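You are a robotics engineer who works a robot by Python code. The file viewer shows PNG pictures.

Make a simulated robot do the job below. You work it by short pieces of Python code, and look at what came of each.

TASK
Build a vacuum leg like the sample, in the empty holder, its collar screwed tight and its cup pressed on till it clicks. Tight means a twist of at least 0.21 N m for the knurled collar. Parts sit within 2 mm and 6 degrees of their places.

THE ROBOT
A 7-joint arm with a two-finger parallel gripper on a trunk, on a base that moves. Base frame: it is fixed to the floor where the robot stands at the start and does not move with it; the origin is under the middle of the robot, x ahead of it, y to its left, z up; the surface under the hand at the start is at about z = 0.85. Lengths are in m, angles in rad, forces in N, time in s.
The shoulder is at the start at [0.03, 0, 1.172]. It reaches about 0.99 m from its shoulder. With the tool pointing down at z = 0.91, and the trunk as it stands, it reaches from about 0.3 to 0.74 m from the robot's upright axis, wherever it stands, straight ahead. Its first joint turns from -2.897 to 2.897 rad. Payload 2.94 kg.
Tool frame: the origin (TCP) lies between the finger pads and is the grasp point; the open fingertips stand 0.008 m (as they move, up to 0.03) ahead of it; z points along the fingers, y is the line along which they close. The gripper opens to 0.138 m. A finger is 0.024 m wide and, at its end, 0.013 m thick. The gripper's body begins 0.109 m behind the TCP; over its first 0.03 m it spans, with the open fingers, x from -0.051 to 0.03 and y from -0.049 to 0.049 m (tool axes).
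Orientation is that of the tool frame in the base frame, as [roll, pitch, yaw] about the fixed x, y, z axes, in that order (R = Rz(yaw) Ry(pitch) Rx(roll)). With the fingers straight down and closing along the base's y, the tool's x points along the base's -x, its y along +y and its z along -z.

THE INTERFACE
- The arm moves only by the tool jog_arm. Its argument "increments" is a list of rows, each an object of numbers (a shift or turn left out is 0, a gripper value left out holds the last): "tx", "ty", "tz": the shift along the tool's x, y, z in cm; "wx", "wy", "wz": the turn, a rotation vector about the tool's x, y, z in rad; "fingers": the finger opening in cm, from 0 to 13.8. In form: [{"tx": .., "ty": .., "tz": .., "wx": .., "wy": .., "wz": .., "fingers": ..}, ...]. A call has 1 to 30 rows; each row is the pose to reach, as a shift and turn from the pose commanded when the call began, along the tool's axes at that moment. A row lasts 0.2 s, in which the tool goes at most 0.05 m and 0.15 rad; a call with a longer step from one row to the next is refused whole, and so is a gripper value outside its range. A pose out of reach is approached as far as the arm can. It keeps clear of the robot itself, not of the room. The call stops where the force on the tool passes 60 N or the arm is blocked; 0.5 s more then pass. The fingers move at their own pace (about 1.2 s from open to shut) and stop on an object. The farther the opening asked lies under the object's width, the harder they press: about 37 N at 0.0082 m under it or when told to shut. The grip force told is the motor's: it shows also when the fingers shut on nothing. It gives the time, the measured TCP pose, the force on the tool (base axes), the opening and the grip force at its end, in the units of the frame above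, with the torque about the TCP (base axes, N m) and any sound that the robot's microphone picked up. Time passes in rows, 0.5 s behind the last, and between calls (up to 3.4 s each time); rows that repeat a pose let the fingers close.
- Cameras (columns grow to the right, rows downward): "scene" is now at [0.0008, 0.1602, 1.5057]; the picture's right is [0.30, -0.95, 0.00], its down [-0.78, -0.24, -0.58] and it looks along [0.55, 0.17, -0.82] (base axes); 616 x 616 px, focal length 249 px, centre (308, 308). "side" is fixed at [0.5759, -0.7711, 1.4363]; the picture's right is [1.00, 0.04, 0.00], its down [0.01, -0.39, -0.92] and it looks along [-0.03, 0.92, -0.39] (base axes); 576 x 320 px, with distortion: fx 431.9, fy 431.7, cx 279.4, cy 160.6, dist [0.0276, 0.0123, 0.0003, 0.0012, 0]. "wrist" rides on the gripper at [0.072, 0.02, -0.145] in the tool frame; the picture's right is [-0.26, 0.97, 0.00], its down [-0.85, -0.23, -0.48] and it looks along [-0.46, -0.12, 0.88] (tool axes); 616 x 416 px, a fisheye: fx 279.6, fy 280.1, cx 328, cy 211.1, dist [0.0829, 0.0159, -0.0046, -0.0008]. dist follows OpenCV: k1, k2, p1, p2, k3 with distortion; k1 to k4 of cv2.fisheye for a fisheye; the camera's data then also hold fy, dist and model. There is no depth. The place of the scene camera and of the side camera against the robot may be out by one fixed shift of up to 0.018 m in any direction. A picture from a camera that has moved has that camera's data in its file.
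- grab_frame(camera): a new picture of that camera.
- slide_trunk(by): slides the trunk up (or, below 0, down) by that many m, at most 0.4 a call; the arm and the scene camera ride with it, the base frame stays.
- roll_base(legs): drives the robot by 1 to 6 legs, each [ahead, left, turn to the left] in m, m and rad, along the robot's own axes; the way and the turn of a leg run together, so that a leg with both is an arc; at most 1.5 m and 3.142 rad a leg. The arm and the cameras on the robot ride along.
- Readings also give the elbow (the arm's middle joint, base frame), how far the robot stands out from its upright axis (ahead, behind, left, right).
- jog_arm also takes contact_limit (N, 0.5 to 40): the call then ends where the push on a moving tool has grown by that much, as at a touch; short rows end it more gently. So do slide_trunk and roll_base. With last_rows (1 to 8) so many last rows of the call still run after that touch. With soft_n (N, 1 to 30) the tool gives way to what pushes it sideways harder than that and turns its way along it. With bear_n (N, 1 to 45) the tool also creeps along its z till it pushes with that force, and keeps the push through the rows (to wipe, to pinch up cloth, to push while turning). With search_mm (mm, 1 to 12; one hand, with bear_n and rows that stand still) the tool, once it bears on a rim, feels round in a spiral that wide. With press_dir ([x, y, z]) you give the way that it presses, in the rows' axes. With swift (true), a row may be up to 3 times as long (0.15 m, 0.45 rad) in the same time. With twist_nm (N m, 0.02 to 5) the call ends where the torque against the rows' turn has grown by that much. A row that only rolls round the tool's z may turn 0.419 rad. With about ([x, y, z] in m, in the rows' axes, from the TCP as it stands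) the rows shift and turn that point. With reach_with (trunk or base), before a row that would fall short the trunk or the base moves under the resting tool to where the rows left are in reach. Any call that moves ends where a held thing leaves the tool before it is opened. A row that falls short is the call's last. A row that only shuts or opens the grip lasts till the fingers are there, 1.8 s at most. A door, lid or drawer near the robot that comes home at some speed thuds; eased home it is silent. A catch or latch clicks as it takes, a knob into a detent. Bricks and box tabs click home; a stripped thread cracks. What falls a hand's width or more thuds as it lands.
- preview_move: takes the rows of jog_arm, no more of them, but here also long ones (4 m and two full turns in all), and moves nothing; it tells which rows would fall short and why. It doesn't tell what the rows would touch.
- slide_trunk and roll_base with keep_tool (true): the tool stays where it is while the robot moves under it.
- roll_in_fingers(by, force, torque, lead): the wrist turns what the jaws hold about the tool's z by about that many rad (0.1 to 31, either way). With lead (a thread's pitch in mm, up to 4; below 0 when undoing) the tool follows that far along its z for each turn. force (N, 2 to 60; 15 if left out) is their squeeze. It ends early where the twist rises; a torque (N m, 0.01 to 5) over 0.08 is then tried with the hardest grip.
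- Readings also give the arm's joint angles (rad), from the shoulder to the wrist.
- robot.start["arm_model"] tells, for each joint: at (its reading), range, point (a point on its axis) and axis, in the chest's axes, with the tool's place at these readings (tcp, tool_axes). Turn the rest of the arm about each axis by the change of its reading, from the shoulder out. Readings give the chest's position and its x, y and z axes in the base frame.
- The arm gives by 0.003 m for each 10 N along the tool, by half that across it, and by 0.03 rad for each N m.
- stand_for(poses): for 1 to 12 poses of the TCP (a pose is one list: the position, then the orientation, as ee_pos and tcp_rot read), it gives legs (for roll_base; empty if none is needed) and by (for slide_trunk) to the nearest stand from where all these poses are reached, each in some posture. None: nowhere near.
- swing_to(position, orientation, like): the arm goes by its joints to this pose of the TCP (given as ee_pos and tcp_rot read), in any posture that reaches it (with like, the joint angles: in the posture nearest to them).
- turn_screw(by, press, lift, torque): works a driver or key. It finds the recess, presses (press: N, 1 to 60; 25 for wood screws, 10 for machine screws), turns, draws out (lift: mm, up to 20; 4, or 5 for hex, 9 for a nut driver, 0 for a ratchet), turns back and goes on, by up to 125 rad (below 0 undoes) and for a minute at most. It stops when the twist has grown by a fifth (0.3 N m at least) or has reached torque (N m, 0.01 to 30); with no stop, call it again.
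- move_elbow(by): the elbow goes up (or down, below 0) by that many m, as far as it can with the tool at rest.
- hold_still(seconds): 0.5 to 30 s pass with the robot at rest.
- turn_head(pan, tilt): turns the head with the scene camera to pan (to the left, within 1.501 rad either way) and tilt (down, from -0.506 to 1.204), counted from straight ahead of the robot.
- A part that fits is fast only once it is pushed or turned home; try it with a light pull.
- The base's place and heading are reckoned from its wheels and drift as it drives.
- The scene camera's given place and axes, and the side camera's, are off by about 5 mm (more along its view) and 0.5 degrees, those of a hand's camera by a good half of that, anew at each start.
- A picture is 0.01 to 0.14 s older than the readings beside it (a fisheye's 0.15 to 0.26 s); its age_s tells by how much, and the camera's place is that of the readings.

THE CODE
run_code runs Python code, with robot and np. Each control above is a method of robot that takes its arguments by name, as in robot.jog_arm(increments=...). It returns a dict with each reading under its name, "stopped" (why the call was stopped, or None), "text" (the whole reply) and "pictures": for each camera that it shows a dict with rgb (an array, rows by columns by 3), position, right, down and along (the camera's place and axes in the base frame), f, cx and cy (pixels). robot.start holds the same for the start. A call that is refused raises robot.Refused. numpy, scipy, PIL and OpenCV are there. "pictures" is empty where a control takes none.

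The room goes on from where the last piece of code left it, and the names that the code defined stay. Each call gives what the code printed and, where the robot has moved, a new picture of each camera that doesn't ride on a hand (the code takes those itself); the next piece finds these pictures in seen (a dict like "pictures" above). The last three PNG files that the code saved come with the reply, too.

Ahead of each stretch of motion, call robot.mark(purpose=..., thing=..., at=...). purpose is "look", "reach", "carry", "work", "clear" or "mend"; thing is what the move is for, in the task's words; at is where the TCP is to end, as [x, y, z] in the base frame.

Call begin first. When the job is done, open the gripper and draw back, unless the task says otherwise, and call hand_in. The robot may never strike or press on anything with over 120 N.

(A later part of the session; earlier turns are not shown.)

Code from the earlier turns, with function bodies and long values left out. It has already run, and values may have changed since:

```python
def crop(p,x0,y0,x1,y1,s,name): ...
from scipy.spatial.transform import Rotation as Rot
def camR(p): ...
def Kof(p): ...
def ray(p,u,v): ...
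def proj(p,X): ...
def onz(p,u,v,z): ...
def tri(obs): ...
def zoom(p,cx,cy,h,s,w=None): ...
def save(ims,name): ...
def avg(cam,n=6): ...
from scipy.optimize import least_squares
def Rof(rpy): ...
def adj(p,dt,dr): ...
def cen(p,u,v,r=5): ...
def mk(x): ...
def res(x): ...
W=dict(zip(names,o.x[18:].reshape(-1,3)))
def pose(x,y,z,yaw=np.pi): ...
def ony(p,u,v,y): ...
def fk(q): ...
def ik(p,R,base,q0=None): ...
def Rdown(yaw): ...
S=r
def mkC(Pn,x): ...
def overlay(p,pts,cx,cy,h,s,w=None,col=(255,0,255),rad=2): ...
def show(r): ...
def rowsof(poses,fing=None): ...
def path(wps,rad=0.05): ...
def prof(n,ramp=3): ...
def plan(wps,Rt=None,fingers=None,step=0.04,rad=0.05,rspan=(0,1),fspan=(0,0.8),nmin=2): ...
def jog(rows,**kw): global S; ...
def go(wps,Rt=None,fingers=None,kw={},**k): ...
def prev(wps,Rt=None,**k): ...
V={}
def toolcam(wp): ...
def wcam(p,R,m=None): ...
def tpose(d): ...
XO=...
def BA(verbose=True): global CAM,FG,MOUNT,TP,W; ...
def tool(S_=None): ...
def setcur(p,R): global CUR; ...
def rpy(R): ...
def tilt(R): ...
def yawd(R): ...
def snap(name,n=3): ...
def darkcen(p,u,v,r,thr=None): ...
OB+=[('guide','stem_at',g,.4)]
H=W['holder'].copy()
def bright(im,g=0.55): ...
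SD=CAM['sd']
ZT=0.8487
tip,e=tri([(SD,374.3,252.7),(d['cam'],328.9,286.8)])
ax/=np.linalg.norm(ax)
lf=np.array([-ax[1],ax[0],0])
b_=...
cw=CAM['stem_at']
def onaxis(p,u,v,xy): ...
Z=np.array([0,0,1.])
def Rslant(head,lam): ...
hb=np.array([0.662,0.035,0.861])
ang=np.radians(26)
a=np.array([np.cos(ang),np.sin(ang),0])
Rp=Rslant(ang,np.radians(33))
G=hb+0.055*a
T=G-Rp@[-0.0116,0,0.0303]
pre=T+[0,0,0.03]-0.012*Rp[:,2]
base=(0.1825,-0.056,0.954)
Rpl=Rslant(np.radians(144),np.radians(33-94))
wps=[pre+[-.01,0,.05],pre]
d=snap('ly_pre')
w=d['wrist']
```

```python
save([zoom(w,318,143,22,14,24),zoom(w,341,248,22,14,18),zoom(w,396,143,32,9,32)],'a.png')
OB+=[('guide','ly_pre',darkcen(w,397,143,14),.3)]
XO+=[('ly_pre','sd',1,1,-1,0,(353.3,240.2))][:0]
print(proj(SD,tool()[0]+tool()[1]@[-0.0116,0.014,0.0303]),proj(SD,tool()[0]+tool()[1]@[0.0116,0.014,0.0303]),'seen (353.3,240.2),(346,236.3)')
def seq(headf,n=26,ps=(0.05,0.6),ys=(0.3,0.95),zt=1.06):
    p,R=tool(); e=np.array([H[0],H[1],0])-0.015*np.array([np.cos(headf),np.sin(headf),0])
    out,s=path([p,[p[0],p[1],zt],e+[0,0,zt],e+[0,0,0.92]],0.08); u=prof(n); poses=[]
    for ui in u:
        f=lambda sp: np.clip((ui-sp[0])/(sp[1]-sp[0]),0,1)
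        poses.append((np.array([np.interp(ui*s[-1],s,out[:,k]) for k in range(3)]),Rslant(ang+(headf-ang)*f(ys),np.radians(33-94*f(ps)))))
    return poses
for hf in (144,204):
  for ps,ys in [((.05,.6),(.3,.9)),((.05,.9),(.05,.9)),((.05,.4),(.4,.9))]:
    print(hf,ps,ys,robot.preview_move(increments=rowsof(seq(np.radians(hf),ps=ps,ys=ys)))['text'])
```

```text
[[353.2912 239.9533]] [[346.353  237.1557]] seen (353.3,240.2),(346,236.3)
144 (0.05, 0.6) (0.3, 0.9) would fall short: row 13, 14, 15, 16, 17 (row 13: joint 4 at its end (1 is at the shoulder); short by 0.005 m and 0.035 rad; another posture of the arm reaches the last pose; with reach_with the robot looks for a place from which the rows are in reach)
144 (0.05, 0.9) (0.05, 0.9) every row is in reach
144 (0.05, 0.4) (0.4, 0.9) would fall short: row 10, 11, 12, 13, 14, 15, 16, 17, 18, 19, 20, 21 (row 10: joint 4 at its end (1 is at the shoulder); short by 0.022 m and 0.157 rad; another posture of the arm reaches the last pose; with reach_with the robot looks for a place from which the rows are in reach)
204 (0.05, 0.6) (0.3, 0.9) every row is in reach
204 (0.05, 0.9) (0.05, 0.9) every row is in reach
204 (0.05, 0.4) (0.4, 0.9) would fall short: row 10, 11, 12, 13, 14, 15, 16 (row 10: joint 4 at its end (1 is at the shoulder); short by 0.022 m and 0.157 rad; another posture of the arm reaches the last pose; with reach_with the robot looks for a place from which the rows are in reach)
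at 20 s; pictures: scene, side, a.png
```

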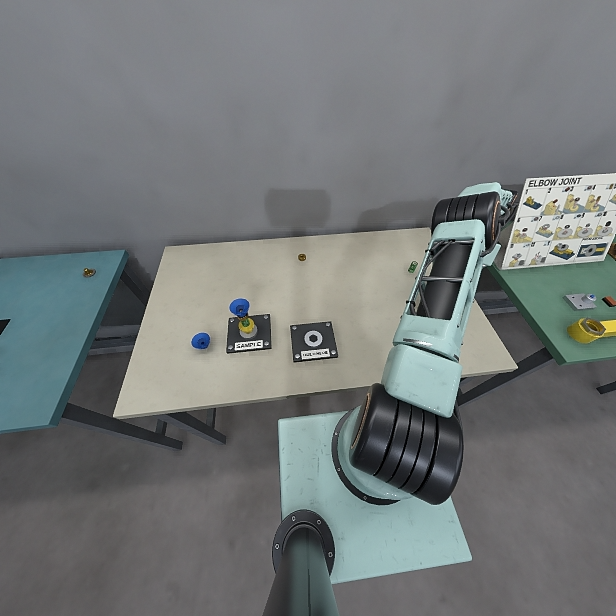

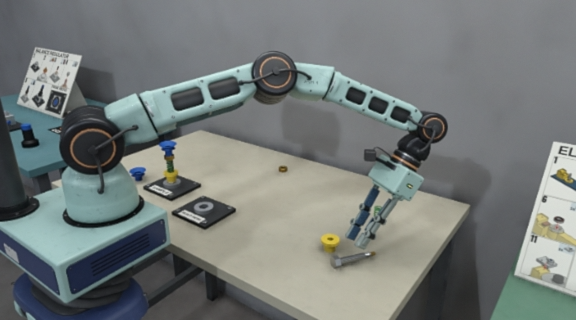

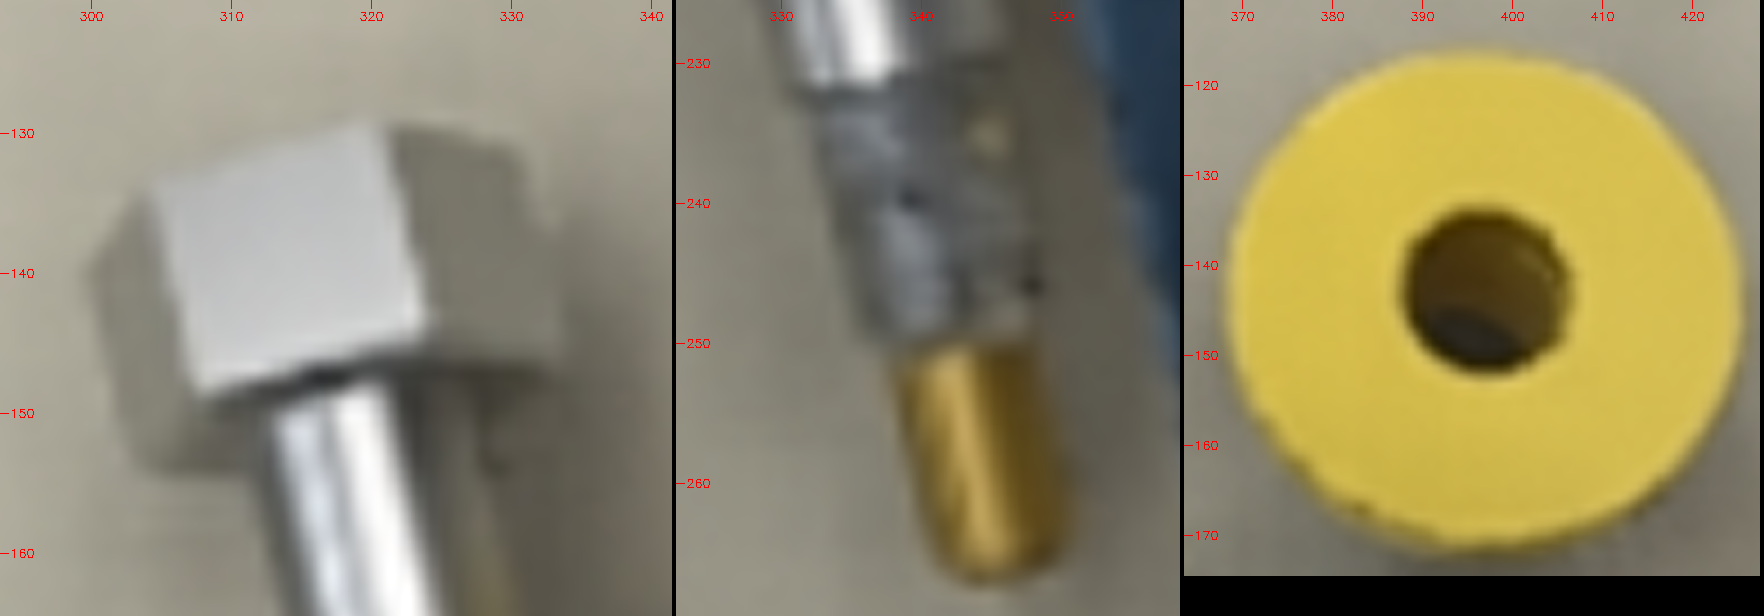

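```python
XO+=[('ly_pre','sd',2,1,-1,0,(353.3,240.2))][:0]
BA(); cw=CAM['ly_pre']
def hexpt(deg,z,R=.0137): return np.array([R*np.cos(np.radians(deg)),R*np.sin(np.radians(deg)),z])
def stemR(head,pitch=0.0714):
    a=np.array([np.cos(head),np.sin(head),0]); z=a*np.cos(pitch)-Z*np.sin(pitch); x=Z*np.cos(pitch)+a*np.sin(pitch); return np.stack([x,np.cross(z,x),z],1)
def f(x):
    R=stemR(x[3]); hh,Rh_,Ln=x[4:7]
    pts=[hexpt(30,0,Rh_),hexpt(-30,0,Rh_),hexpt(30,hh,Rh_),hexpt(-30,hh,Rh_),hexpt(90,0,Rh_),hexpt(90,hh,Rh_),hexpt(-90,0,Rh_),hexpt(-90,hh,Rh_),[0,0,hh+Ln]]
    uv=[(304,133.6),(320.8,129.1),(307.6,148.9),(324.3,144.3),(299.3,139.7),(302.8,154),(330.7,131.6),(333.8,146.3),(346.1,266.8)]
    return np.r_[(proj(cw,x[:3]+np.array(pts)@R.T)-uv).ravel(),(Ln-(W['stemtop'][2]-W['stemhead'][2]))*2000]
o=least_squares(f,np.r_[hb,ang,.012,.0137,.1],x_scale=.001); print(o.x,np.degrees(o.x[3]),o.fun.round(1))
SX=o.x.copy(); Rs=stemR(SX[3])
print('table z from stem',SX[2]-.012*.0714-SX[5]*.866)
for zz in (.08,.082,.084,.096,.098): print(zz,proj(cw,SX[:3]+Rs@[.005,0,zz]))
```

```text
cost 39.38259065860144 mount [ 0.0017  0.0029 -0.0005  0.0049 -0.0023 -0.0051] [0.0005 0.0004 0.001  0.0017 0.002  0.0015] odo [-0.0023 -0.0003  0.0028] fg [0.0116 0.0084 0.0299 0.0333 0.0394 0.0728 0.0004 0.0268 0.0248]
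0 [0.3501 0.2508 1.1966] [-0.     -0.     -0.     -0.0011  0.0001  0.0001]
1 [0.3507 0.2498 1.1969] [ 0.0003  0.     -0.     -0.0002 -0.0002  0.0013]
ly_pre [0.7235 0.0643 0.9227] [-0.0002 -0.0004  0.0001 -0.0001  0.0001  0.0002]
stem_at [ 0.6984 -0.001   0.924 ] [ 0.0008 -0.     -0.0003 -0.     -0.0009 -0.0008]
stem_pre [0.6915 0.0044 1.0117] [-0.0009  0.0004  0.0002  0.0016  0.0006 -0.0001]
A [0.2582 0.2511 0.8634]
B [0.3116 0.3278 0.8629]
C [0.3971 0.2682 0.8619]
D [0.3437 0.1915 0.8619]
SC [0.2693 0.4166 0.8653]
SD [0.216  0.3413 0.8612]
collar [0.5381 0.5509 0.8597]
cup [0.0781 0.4663 0.8823]
guide [0.6609 0.0993 0.8764]
holder [0.3275 0.26   0.8708]
sample [0.201  0.4102 0.9944]
springbot [0.7967 0.2355 0.8492]
springtop [0.7967 0.2354 0.8863]
stemhead [0.698  0.0006 0.8594]
stemtop [0.698  0.0004 0.9593]
big [] finger rms 0.6584489815354688 [[0.6, -0.4], [-0.7, -0.3], [-0.0, 0.3], [0.2, 0.7], [0.1, -0.5], [-1.3, 0.3], [-0.0, -1.4]]
[0.6634 0.0316 0.8621 0.4595 0.013  0.0137 0.0998] 26.32794954807575 [ 0.2  0.3 -0.3  0.2  0.1  0.1 -0.1  0.3  0.1 -0.  -0.1  0.1 -0.1 -0.4  0.4 -0.6 -0.2  0.   0. ]
table z from stem 0.8493842428283287
0.08 [[336.2918 228.7018]]
0.082 [[336.8623 231.1251]]
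0.084 [[337.4324 233.5471]]
0.096 [[340.8385 248.0338]]
0.098 [[341.4032 250.4382]]
at 20 s; pictures: none, as the robot has not moved
```

```python
setcur(*TP['ly_pre'])
ang=SX[3]; a=np.array([np.cos(ang),np.sin(ang),0]); Rp=Rslant(ang,np.radians(33))
G=SX[:3]+0.050*a; G[2]=0.853
T=G-Rp@[-0.0116,0,0.0303]
robot.mark(purpose='mend',thing='fallen stem',at=(T-[0,0,.004]).tolist())
go([T+[0,0,.022],T],Rp,step=0.014,rad=0.01)
def vrows(dzs,extra=None):
    p,R=tool(); return rowsof([(p+np.array([0,0,dz]),R) for dz in dzs],extra)
rows=vrows([-.001*i for i in range(1,8)]+[-.005])
jog(rows,contact_limit=2.5,last_rows=1)
d=snap('ly_at'); w=d['wrist']
save([zoom(w,325,200,100,5,70),zoom(d['side'],350,250,26,12,36)],'b.png')
```

```text
time_s: 21.3 | ee_pos: [0.7152, 0.0567, 0.8853] | tcp_rot: [3.141, -0.576, -2.681] | ft_force: [0.6, 1.0, -0.2] | torque: [0.02, 0.0, -0.02] | gripper_width: 0.0276 | gripper_force: 0.1 | joint angles: [0.503, 1.269, -0.518, 0.906, 0.318, 1.606, -0.41] | joints allow a turn about the tool's z of: [3.665, -2.967] | chest position: [0.1832, -0.0548, 1.1723] | stopped: None
time_s: 23.3 | ee_pos: [0.7141, 0.0567, 0.8844] | tcp_rot: [-3.141, -0.573, -2.681] | ft_force: [0.6, 0.3, 0.4] | torque: [0.02, -0.02, 0.01] | gripper_width: 0.0276 | gripper_force: 0.1 | joint angles: [0.504, 1.271, -0.517, 0.906, 0.316, 1.604, -0.41] | joints allow a turn about the tool's z of: [3.665, -2.967] | a touch in row 6; it went on from row 8 | chest position: [0.1832, -0.0548, 1.1723] | stopped: None
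cam-derived tcp [0.7137 0.0565 0.8839] tilt [-0.4873 -0.2393] yaw 26.32
at 23 s; pictures: scene, side, b.png
```

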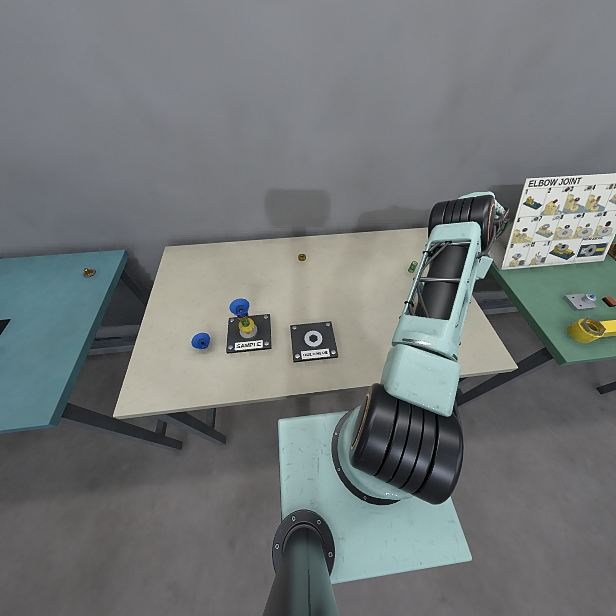

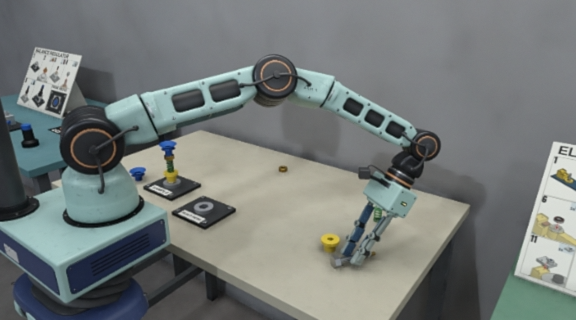

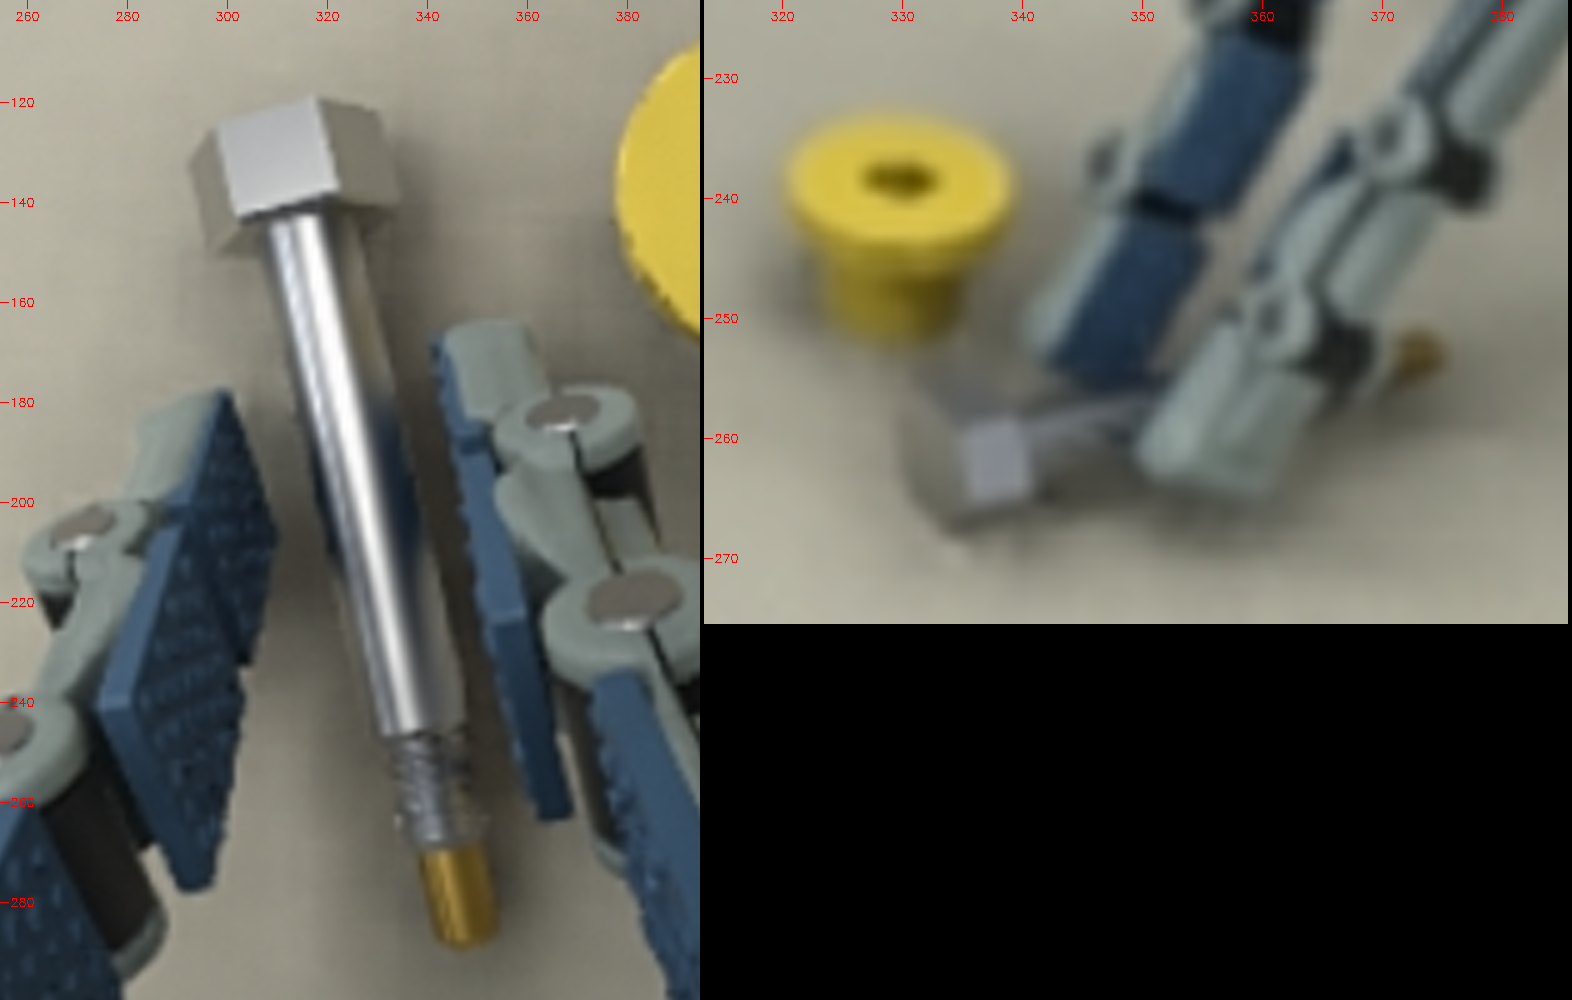

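```python
def fitstem(cam,uv,x0,verbose=True):
    # x: origin(3), rotvec(3) ; uv dict of model index -> pixel
    hh,Rh_,Ln=.0128,.0137,.1125
    pts=np.array([hexpt(30,0,Rh_),hexpt(-30,0,Rh_),hexpt(30,hh,Rh_),hexpt(-30,hh,Rh_),hexpt(90,0,Rh_),hexpt(90,hh,Rh_),hexpt(-90,0,Rh_),hexpt(-90,hh,Rh_),[0,0,Ln]])
    idx=list(uv); U=np.array([uv[i] for i in idx])
    o=least_squares(lambda x:(proj(cam,x[:3]+pts[idx]@Rot.from_rotvec(x[3:]).as_matrix().T)-U).ravel(),x0,x_scale=.001)
    R=Rot.from_rotvec(o.x[3:]).as_matrix()
    if verbose: print('origin',o.x[:3],'axis',R[:,2],'flat',R[:,0],'mid',o.x[:3]+.045*R[:,2],'rms',o.fun.std().round(2))
    return o.x
p,R=tool(); x0=np.r_[R.T@(SX[:3]-p),Rot.from_matrix(R.T@Rs).as_rotvec()]; print(x0[:3],(R.T@Rs)[:,2])
xs=fitstem(d['tc'],{0:(297.7,124.8),1:(317.8,118.8),2:(302.2,143.2),3:(322.2,137.7),4:(291.9,132.8),5:(296,150.3),6:(330.2,122.2),7:(334.5,140.5),8:(347.8,289.3)},x0)
p,R=tool(); rows=rowsof([(p-[0,0,.001],R)]*4,[2.2,1.6,1.0,1.0])
jog(rows)
d=snap('ly_grip'); w=d['wrist']
save([zoom(w,325,200,100,5,70),zoom(d['side'],350,250,26,12,36)],'b.png')
```

```text
[ 0.0354 -0.      0.0491] [-0.8766 -0.0002 -0.4812]
origin [0.0389 0.0003 0.0468] axis [-0.8654  0.0027 -0.5011] flat [ 0.501   0.0176 -0.8652] mid [-0.0001  0.0004  0.0243] rms 0.24
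time_s: 24.7 | ee_pos: [0.7146, 0.0569, 0.8822] | tcp_rot: [3.14, -0.575, -2.681] | ft_force: [-0.1, 0.5, 0.3] | mean force: [-0.34, -0.28, -0.14] | torque: [-0.04, 0.02, 0.0] | gripper_width: 0.014 | gripper_force: 14.9 | joint angles: [0.503, 1.271, -0.517, 0.909, 0.316, 1.6, -0.408] | joints allow a turn about the tool's z of: [3.665, -2.967] | chest position: [0.1832, -0.0548, 1.1723] | stopped: None
cam-derived tcp [0.7136 0.0582 0.8822] tilt [-0.4863 -0.2403] yaw 26.44
at 25 s; pictures: scene, side, b.png
```

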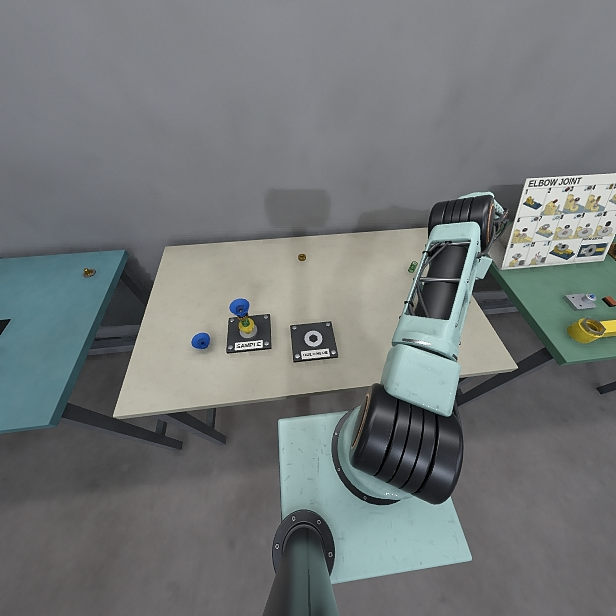

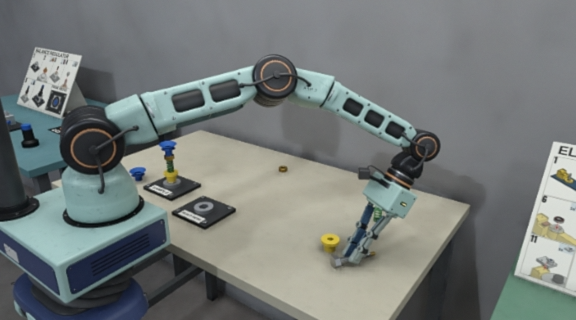

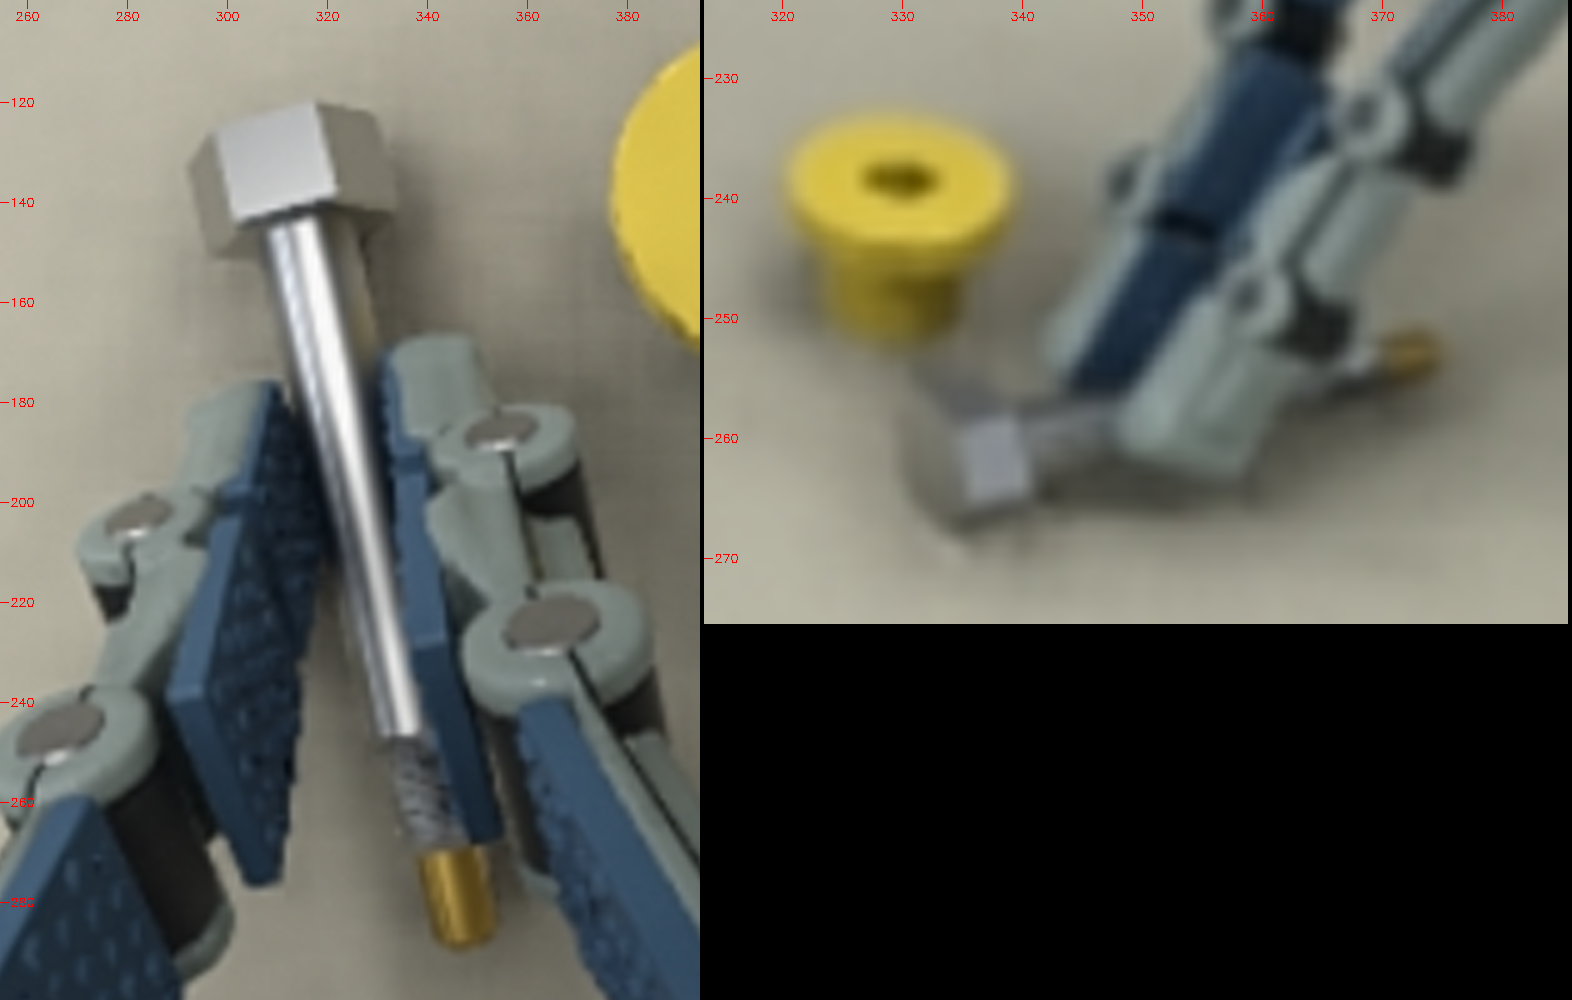

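```python
robot.mark(purpose='carry',thing='stem into the empty holder',at=[0.345,0.247,0.915])
p,R=tool()
go([p+[0,0,.02]],step=0.006)
d=snap('ly_lift'); w=d['wrist']
def diff(a,b):
    q=dict(a); q['rgb']=np.clip(128+2*(a['rgb'].astype(int)-b['rgb']),0,255).astype(np.uint8); return q
save([zoom(w,325,200,100,5,50),zoom(diff(w,V['ly_grip']['wrist']),325,200,100,5,50),zoom(d['side'],350,245,26,9,36)],'b.png')
```

```text
time_s: 26.3 | ee_pos: [0.715, 0.0561, 0.9022] | tcp_rot: [-3.14, -0.574, -2.681] | ft_force: [0.0, 0.7, -1.7] | torque: [0.04, 0.0, 0.02] | gripper_width: 0.014 | gripper_force: 15.2 | joint angles: [0.497, 1.232, -0.52, 0.929, 0.305, 1.62, -0.415] | joints allow a turn about the tool's z of: [3.665, -2.967] | chest position: [0.1834, -0.0548, 1.1723] | stopped: None
cam-derived tcp [0.7125 0.0562 0.902 ] tilt [-0.4872 -0.2391] yaw 26.36
at 26 s; pictures: scene, side, b.png
```

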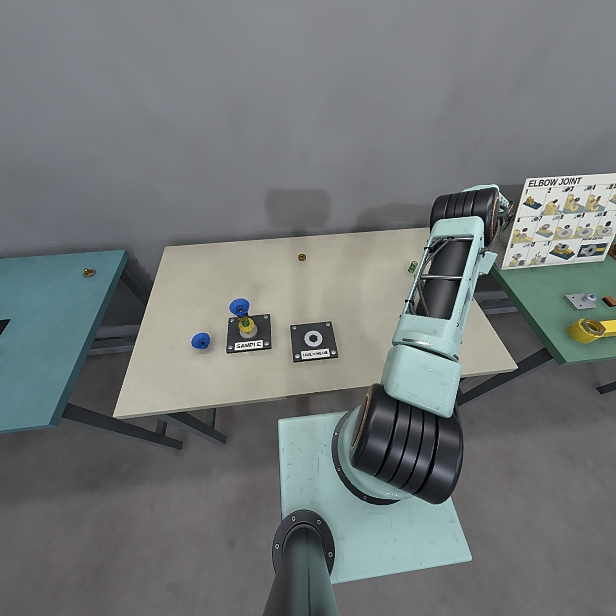

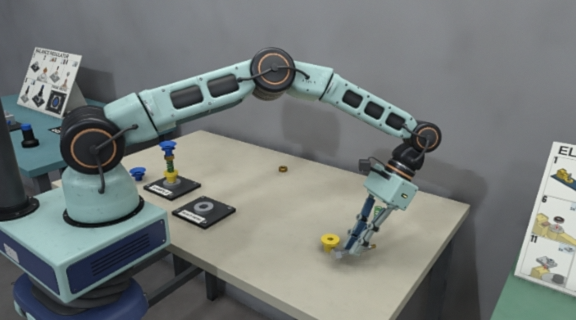

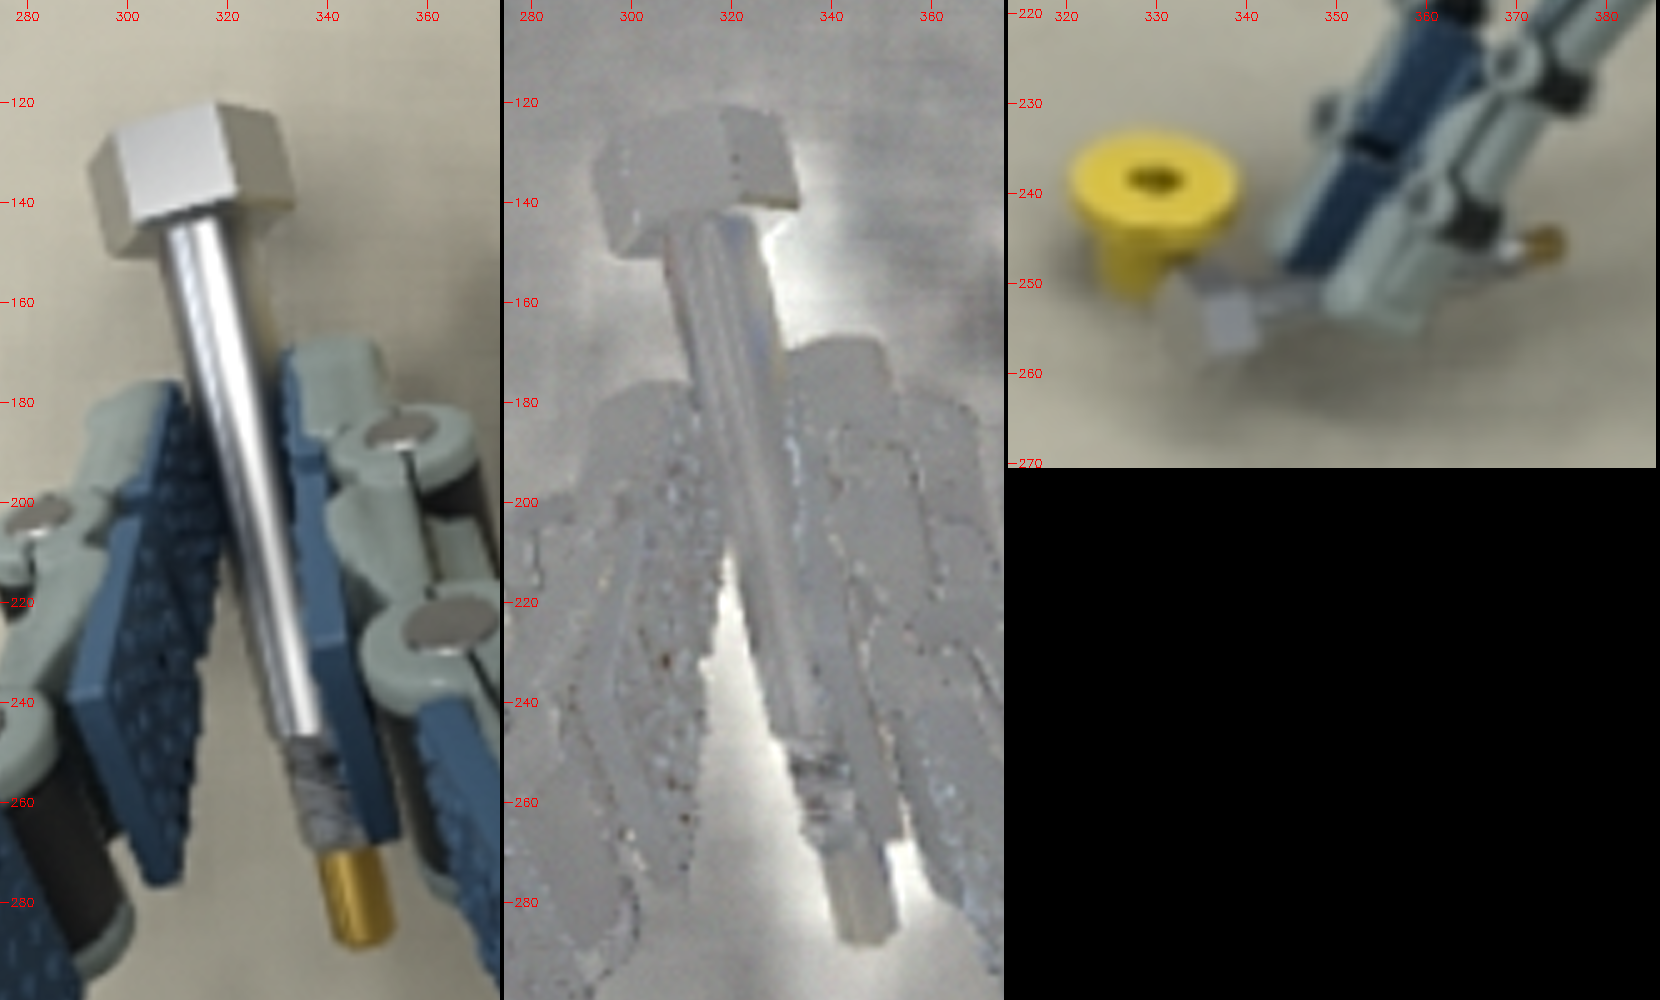

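```python
Rst=Rp.T@Rs   # stem axes in the tool
uvs={0:(297.6,125.8),1:(317.4,119.6),2:(302,144.3),3:(321.8,138.3),4:(291.8,133.6),5:(296,151),6:(329.5,123),7:(333.5,141.3),8:(347.2,289.3)}
pts=np.array([hexpt(30,0),hexpt(-30,0),hexpt(30,.0128),hexpt(-30,.0128),hexpt(90,0),hexpt(90,.0128),hexpt(-90,0),hexpt(-90,.0128),[0,0,.1125]])
o=least_squares(lambda x:(proj(d['tc'],x+pts@Rst.T)-np.array(list(uvs.values()))).ravel(),[.037,0,.047],x_scale=.001); Ost=o.x; print(Ost,o.fun.round(1))
H=W['holder'].copy(); H[2]=0.872
hp=np.arctan2(*((W['B']+W['C']-W['A']-W['D'])[[1,0]])); hp2=np.arctan2(*((W['A']+W['B']-W['C']-W['D'])[[1,0]])); print(np.degrees([hp,hp2]))
headf=(hp+np.pi/2+hp2)/2; lamf=np.radians(33-90)-0.0714
Rf=Rslant(headf,lamf); print((Rf@Rst)[:,2]); Tf=H+[0,0,.012]-Rf@Ost; print(Tf)
p,R=tool(); zt=0.985
out,s=path([p,[p[0],p[1],zt],[Tf[0],Tf[1],zt],Tf],0.06); u=prof(30,4); poses=[]
for ui in u:
    k=np.clip((ui-.04)/(.88),0,1); k=0.7*k+0.3*k*k*(3-2*k)
    poses.append((np.array([np.interp(ui*s[-1],s,out[:,j]) for j in range(3)]),Rslant(ang+(headf-ang)*k,np.radians(33)+(lamf-np.radians(33))*k)))
print(max(np.linalg.norm(Rot.from_matrix(a_[1].T@b_[1]).as_rotvec()) for a_,b_ in zip(poses,poses[1:])))
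rows=rowsof(poses); t=robot.preview_move(increments=rows[1:]+rowsof([(Tf-[0,0,.026],Rf)]))['text']; print(t)
if t.startswith('every'):
    jog(rows); d=snap('stem_hov'); w=d['wrist']
    save([overlay(d['cam'],np.array(list(W.values())),308,208,208,2,308)],'a.png')
    save([zoom(w,320,180,120,4,80),zoom(d['side'],203,190,34,12,25),zoom(d['scene'],313,330,30,10,26)],'b.png')
```

```text
[0.0386 0.     0.0466] [-0.4  0.   0.1  0.7 -0.7  0.   0.   0.5  0.1 -0.2 -0.4 -0.2  0.5  0.   0.7 -0.7  0.2 -0.2]
[ 55.1596 145.1183]
[-0.  0.  1.]
[0.3457 0.2474 0.9403]
0.13187510912216002
every row is in reach
time_s: 32.8 | ee_pos: [0.3449, 0.2478, 0.9404] | tcp_rot: [3.131, 1.065, -0.619] | ft_force: [0.6, 0.7, -1.9] | torque: [-0.03, -0.01, -0.01] | gripper_width: 0.014 | gripper_force: 15.1 | joint angles: [0.73, 0.77, 0.19, 2.201, 0.836, 1.073, -2.883] | joints allow a turn about the tool's z of: [6.283, -1.745] | chest position: [0.1833, -0.0547, 1.1719] | stopped: None
cam-derived tcp [0.3443 0.2478 0.9405] tilt [-0.7197  0.4979] yaw 144.43
at 33 s; pictures: scene, side, a.png, b.png
```

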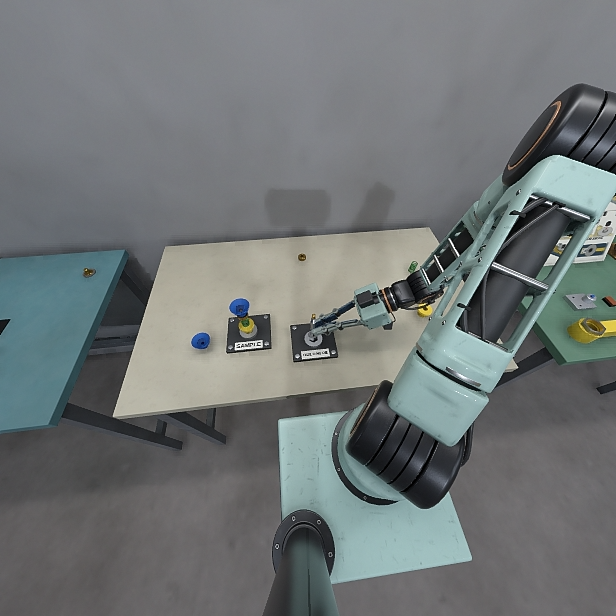

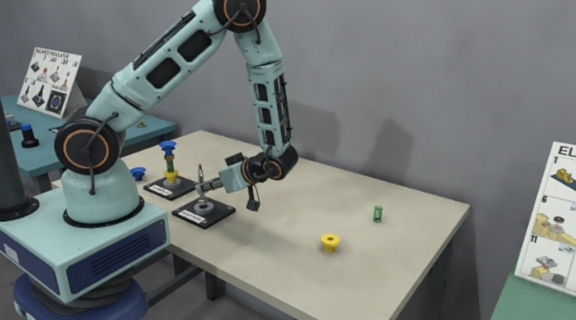

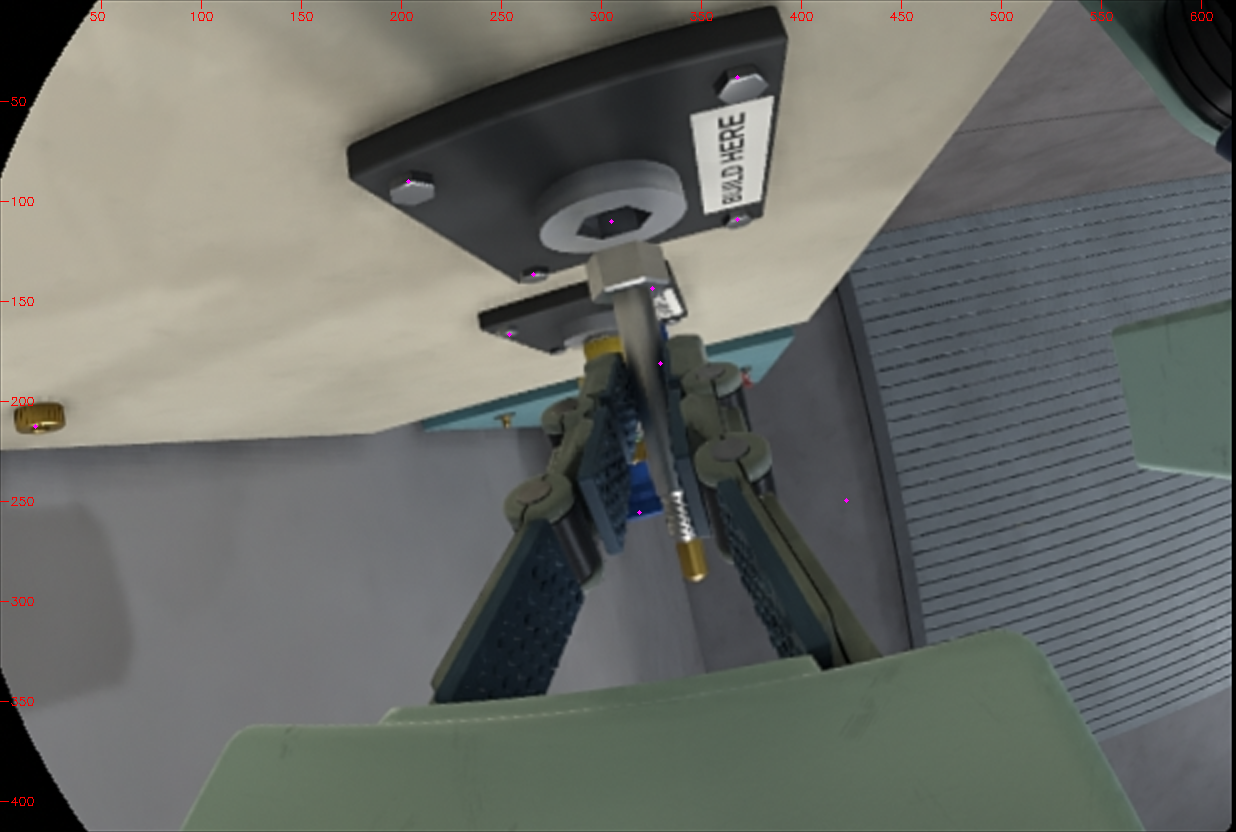

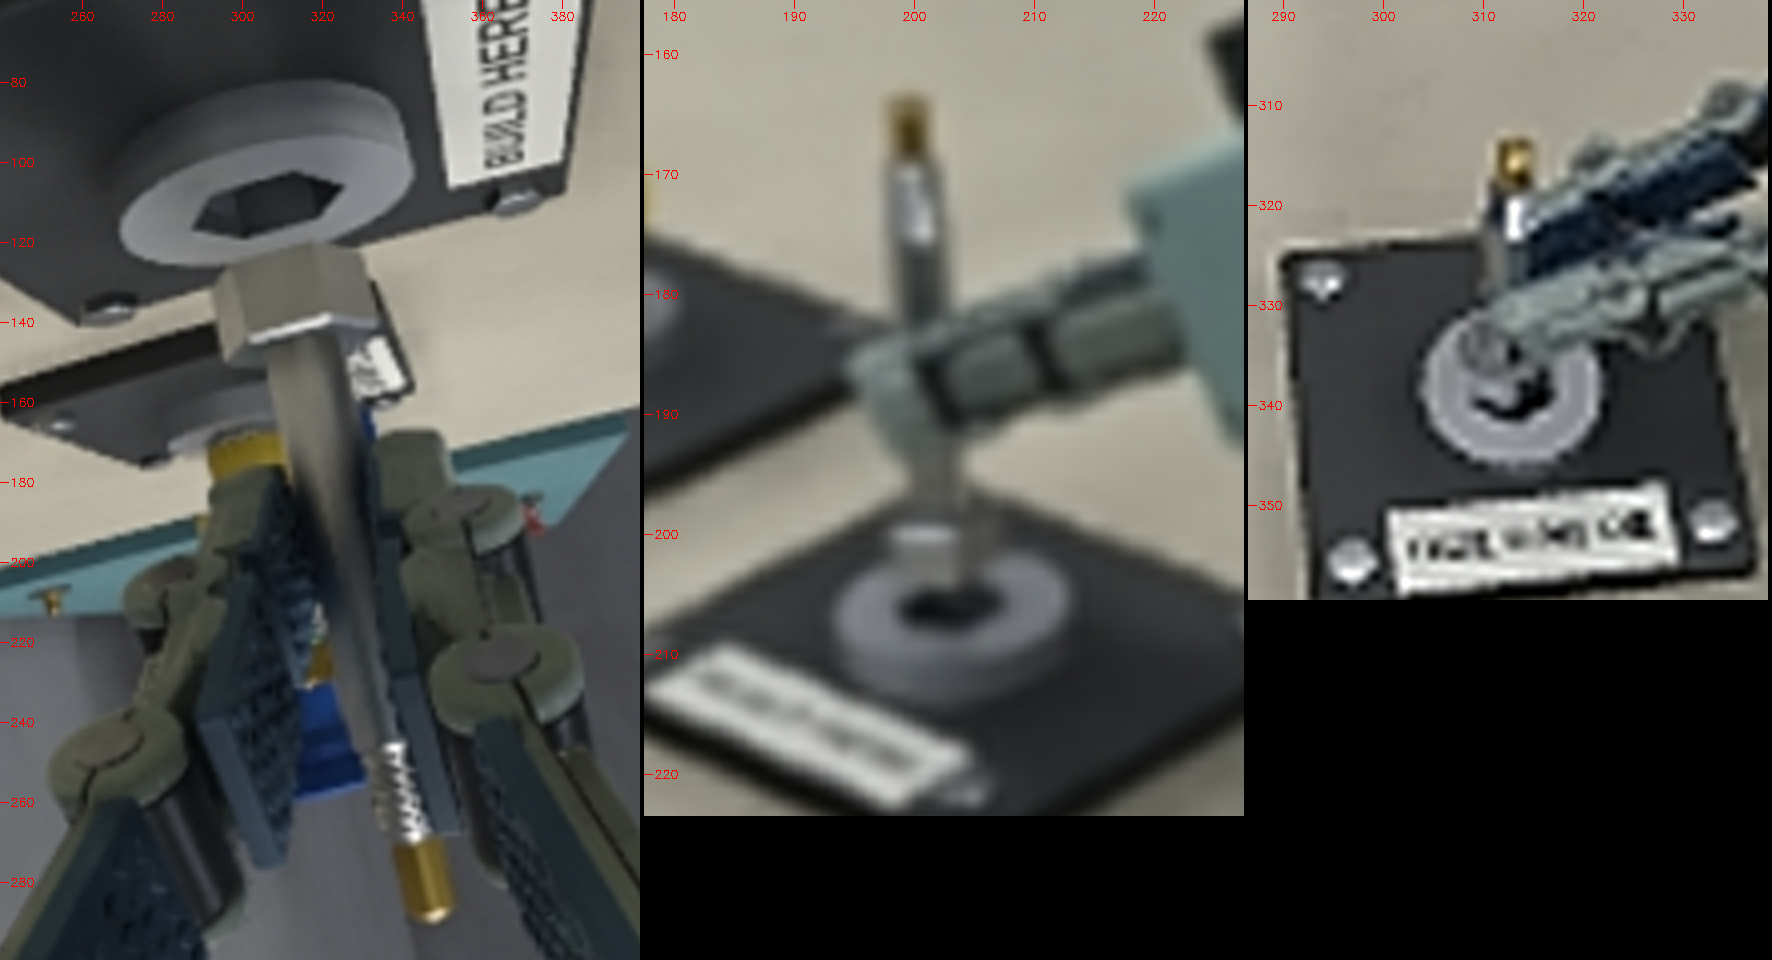

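```python
print('cam pos',d['cam']['position'],'housing bottom',onaxis(SD,253,211.5,d['cam']['position']))
save([zoom(w,307,116,42,12,44),zoom(w,343,270,24,12,14)],'a.png')
save([zoom(w,205,95,14,10),zoom(w,370,42,16,10),zoom(w,368,109,12,10),zoom(w,266,137,12,10),zoom(w,19,208,16,12)],'b.png')
save([zoom(d['side'],202,187,28,18,14),zoom(d['scene'],313,330,20,22,14)],'c.png')
```

```text
cam pos [0.4652 0.1357 0.9466] housing bottom (np.float64(0.9258478825642869), np.float64(0.011214782739777458))
at 33 s; pictures: a.png, b.png, c.png
```

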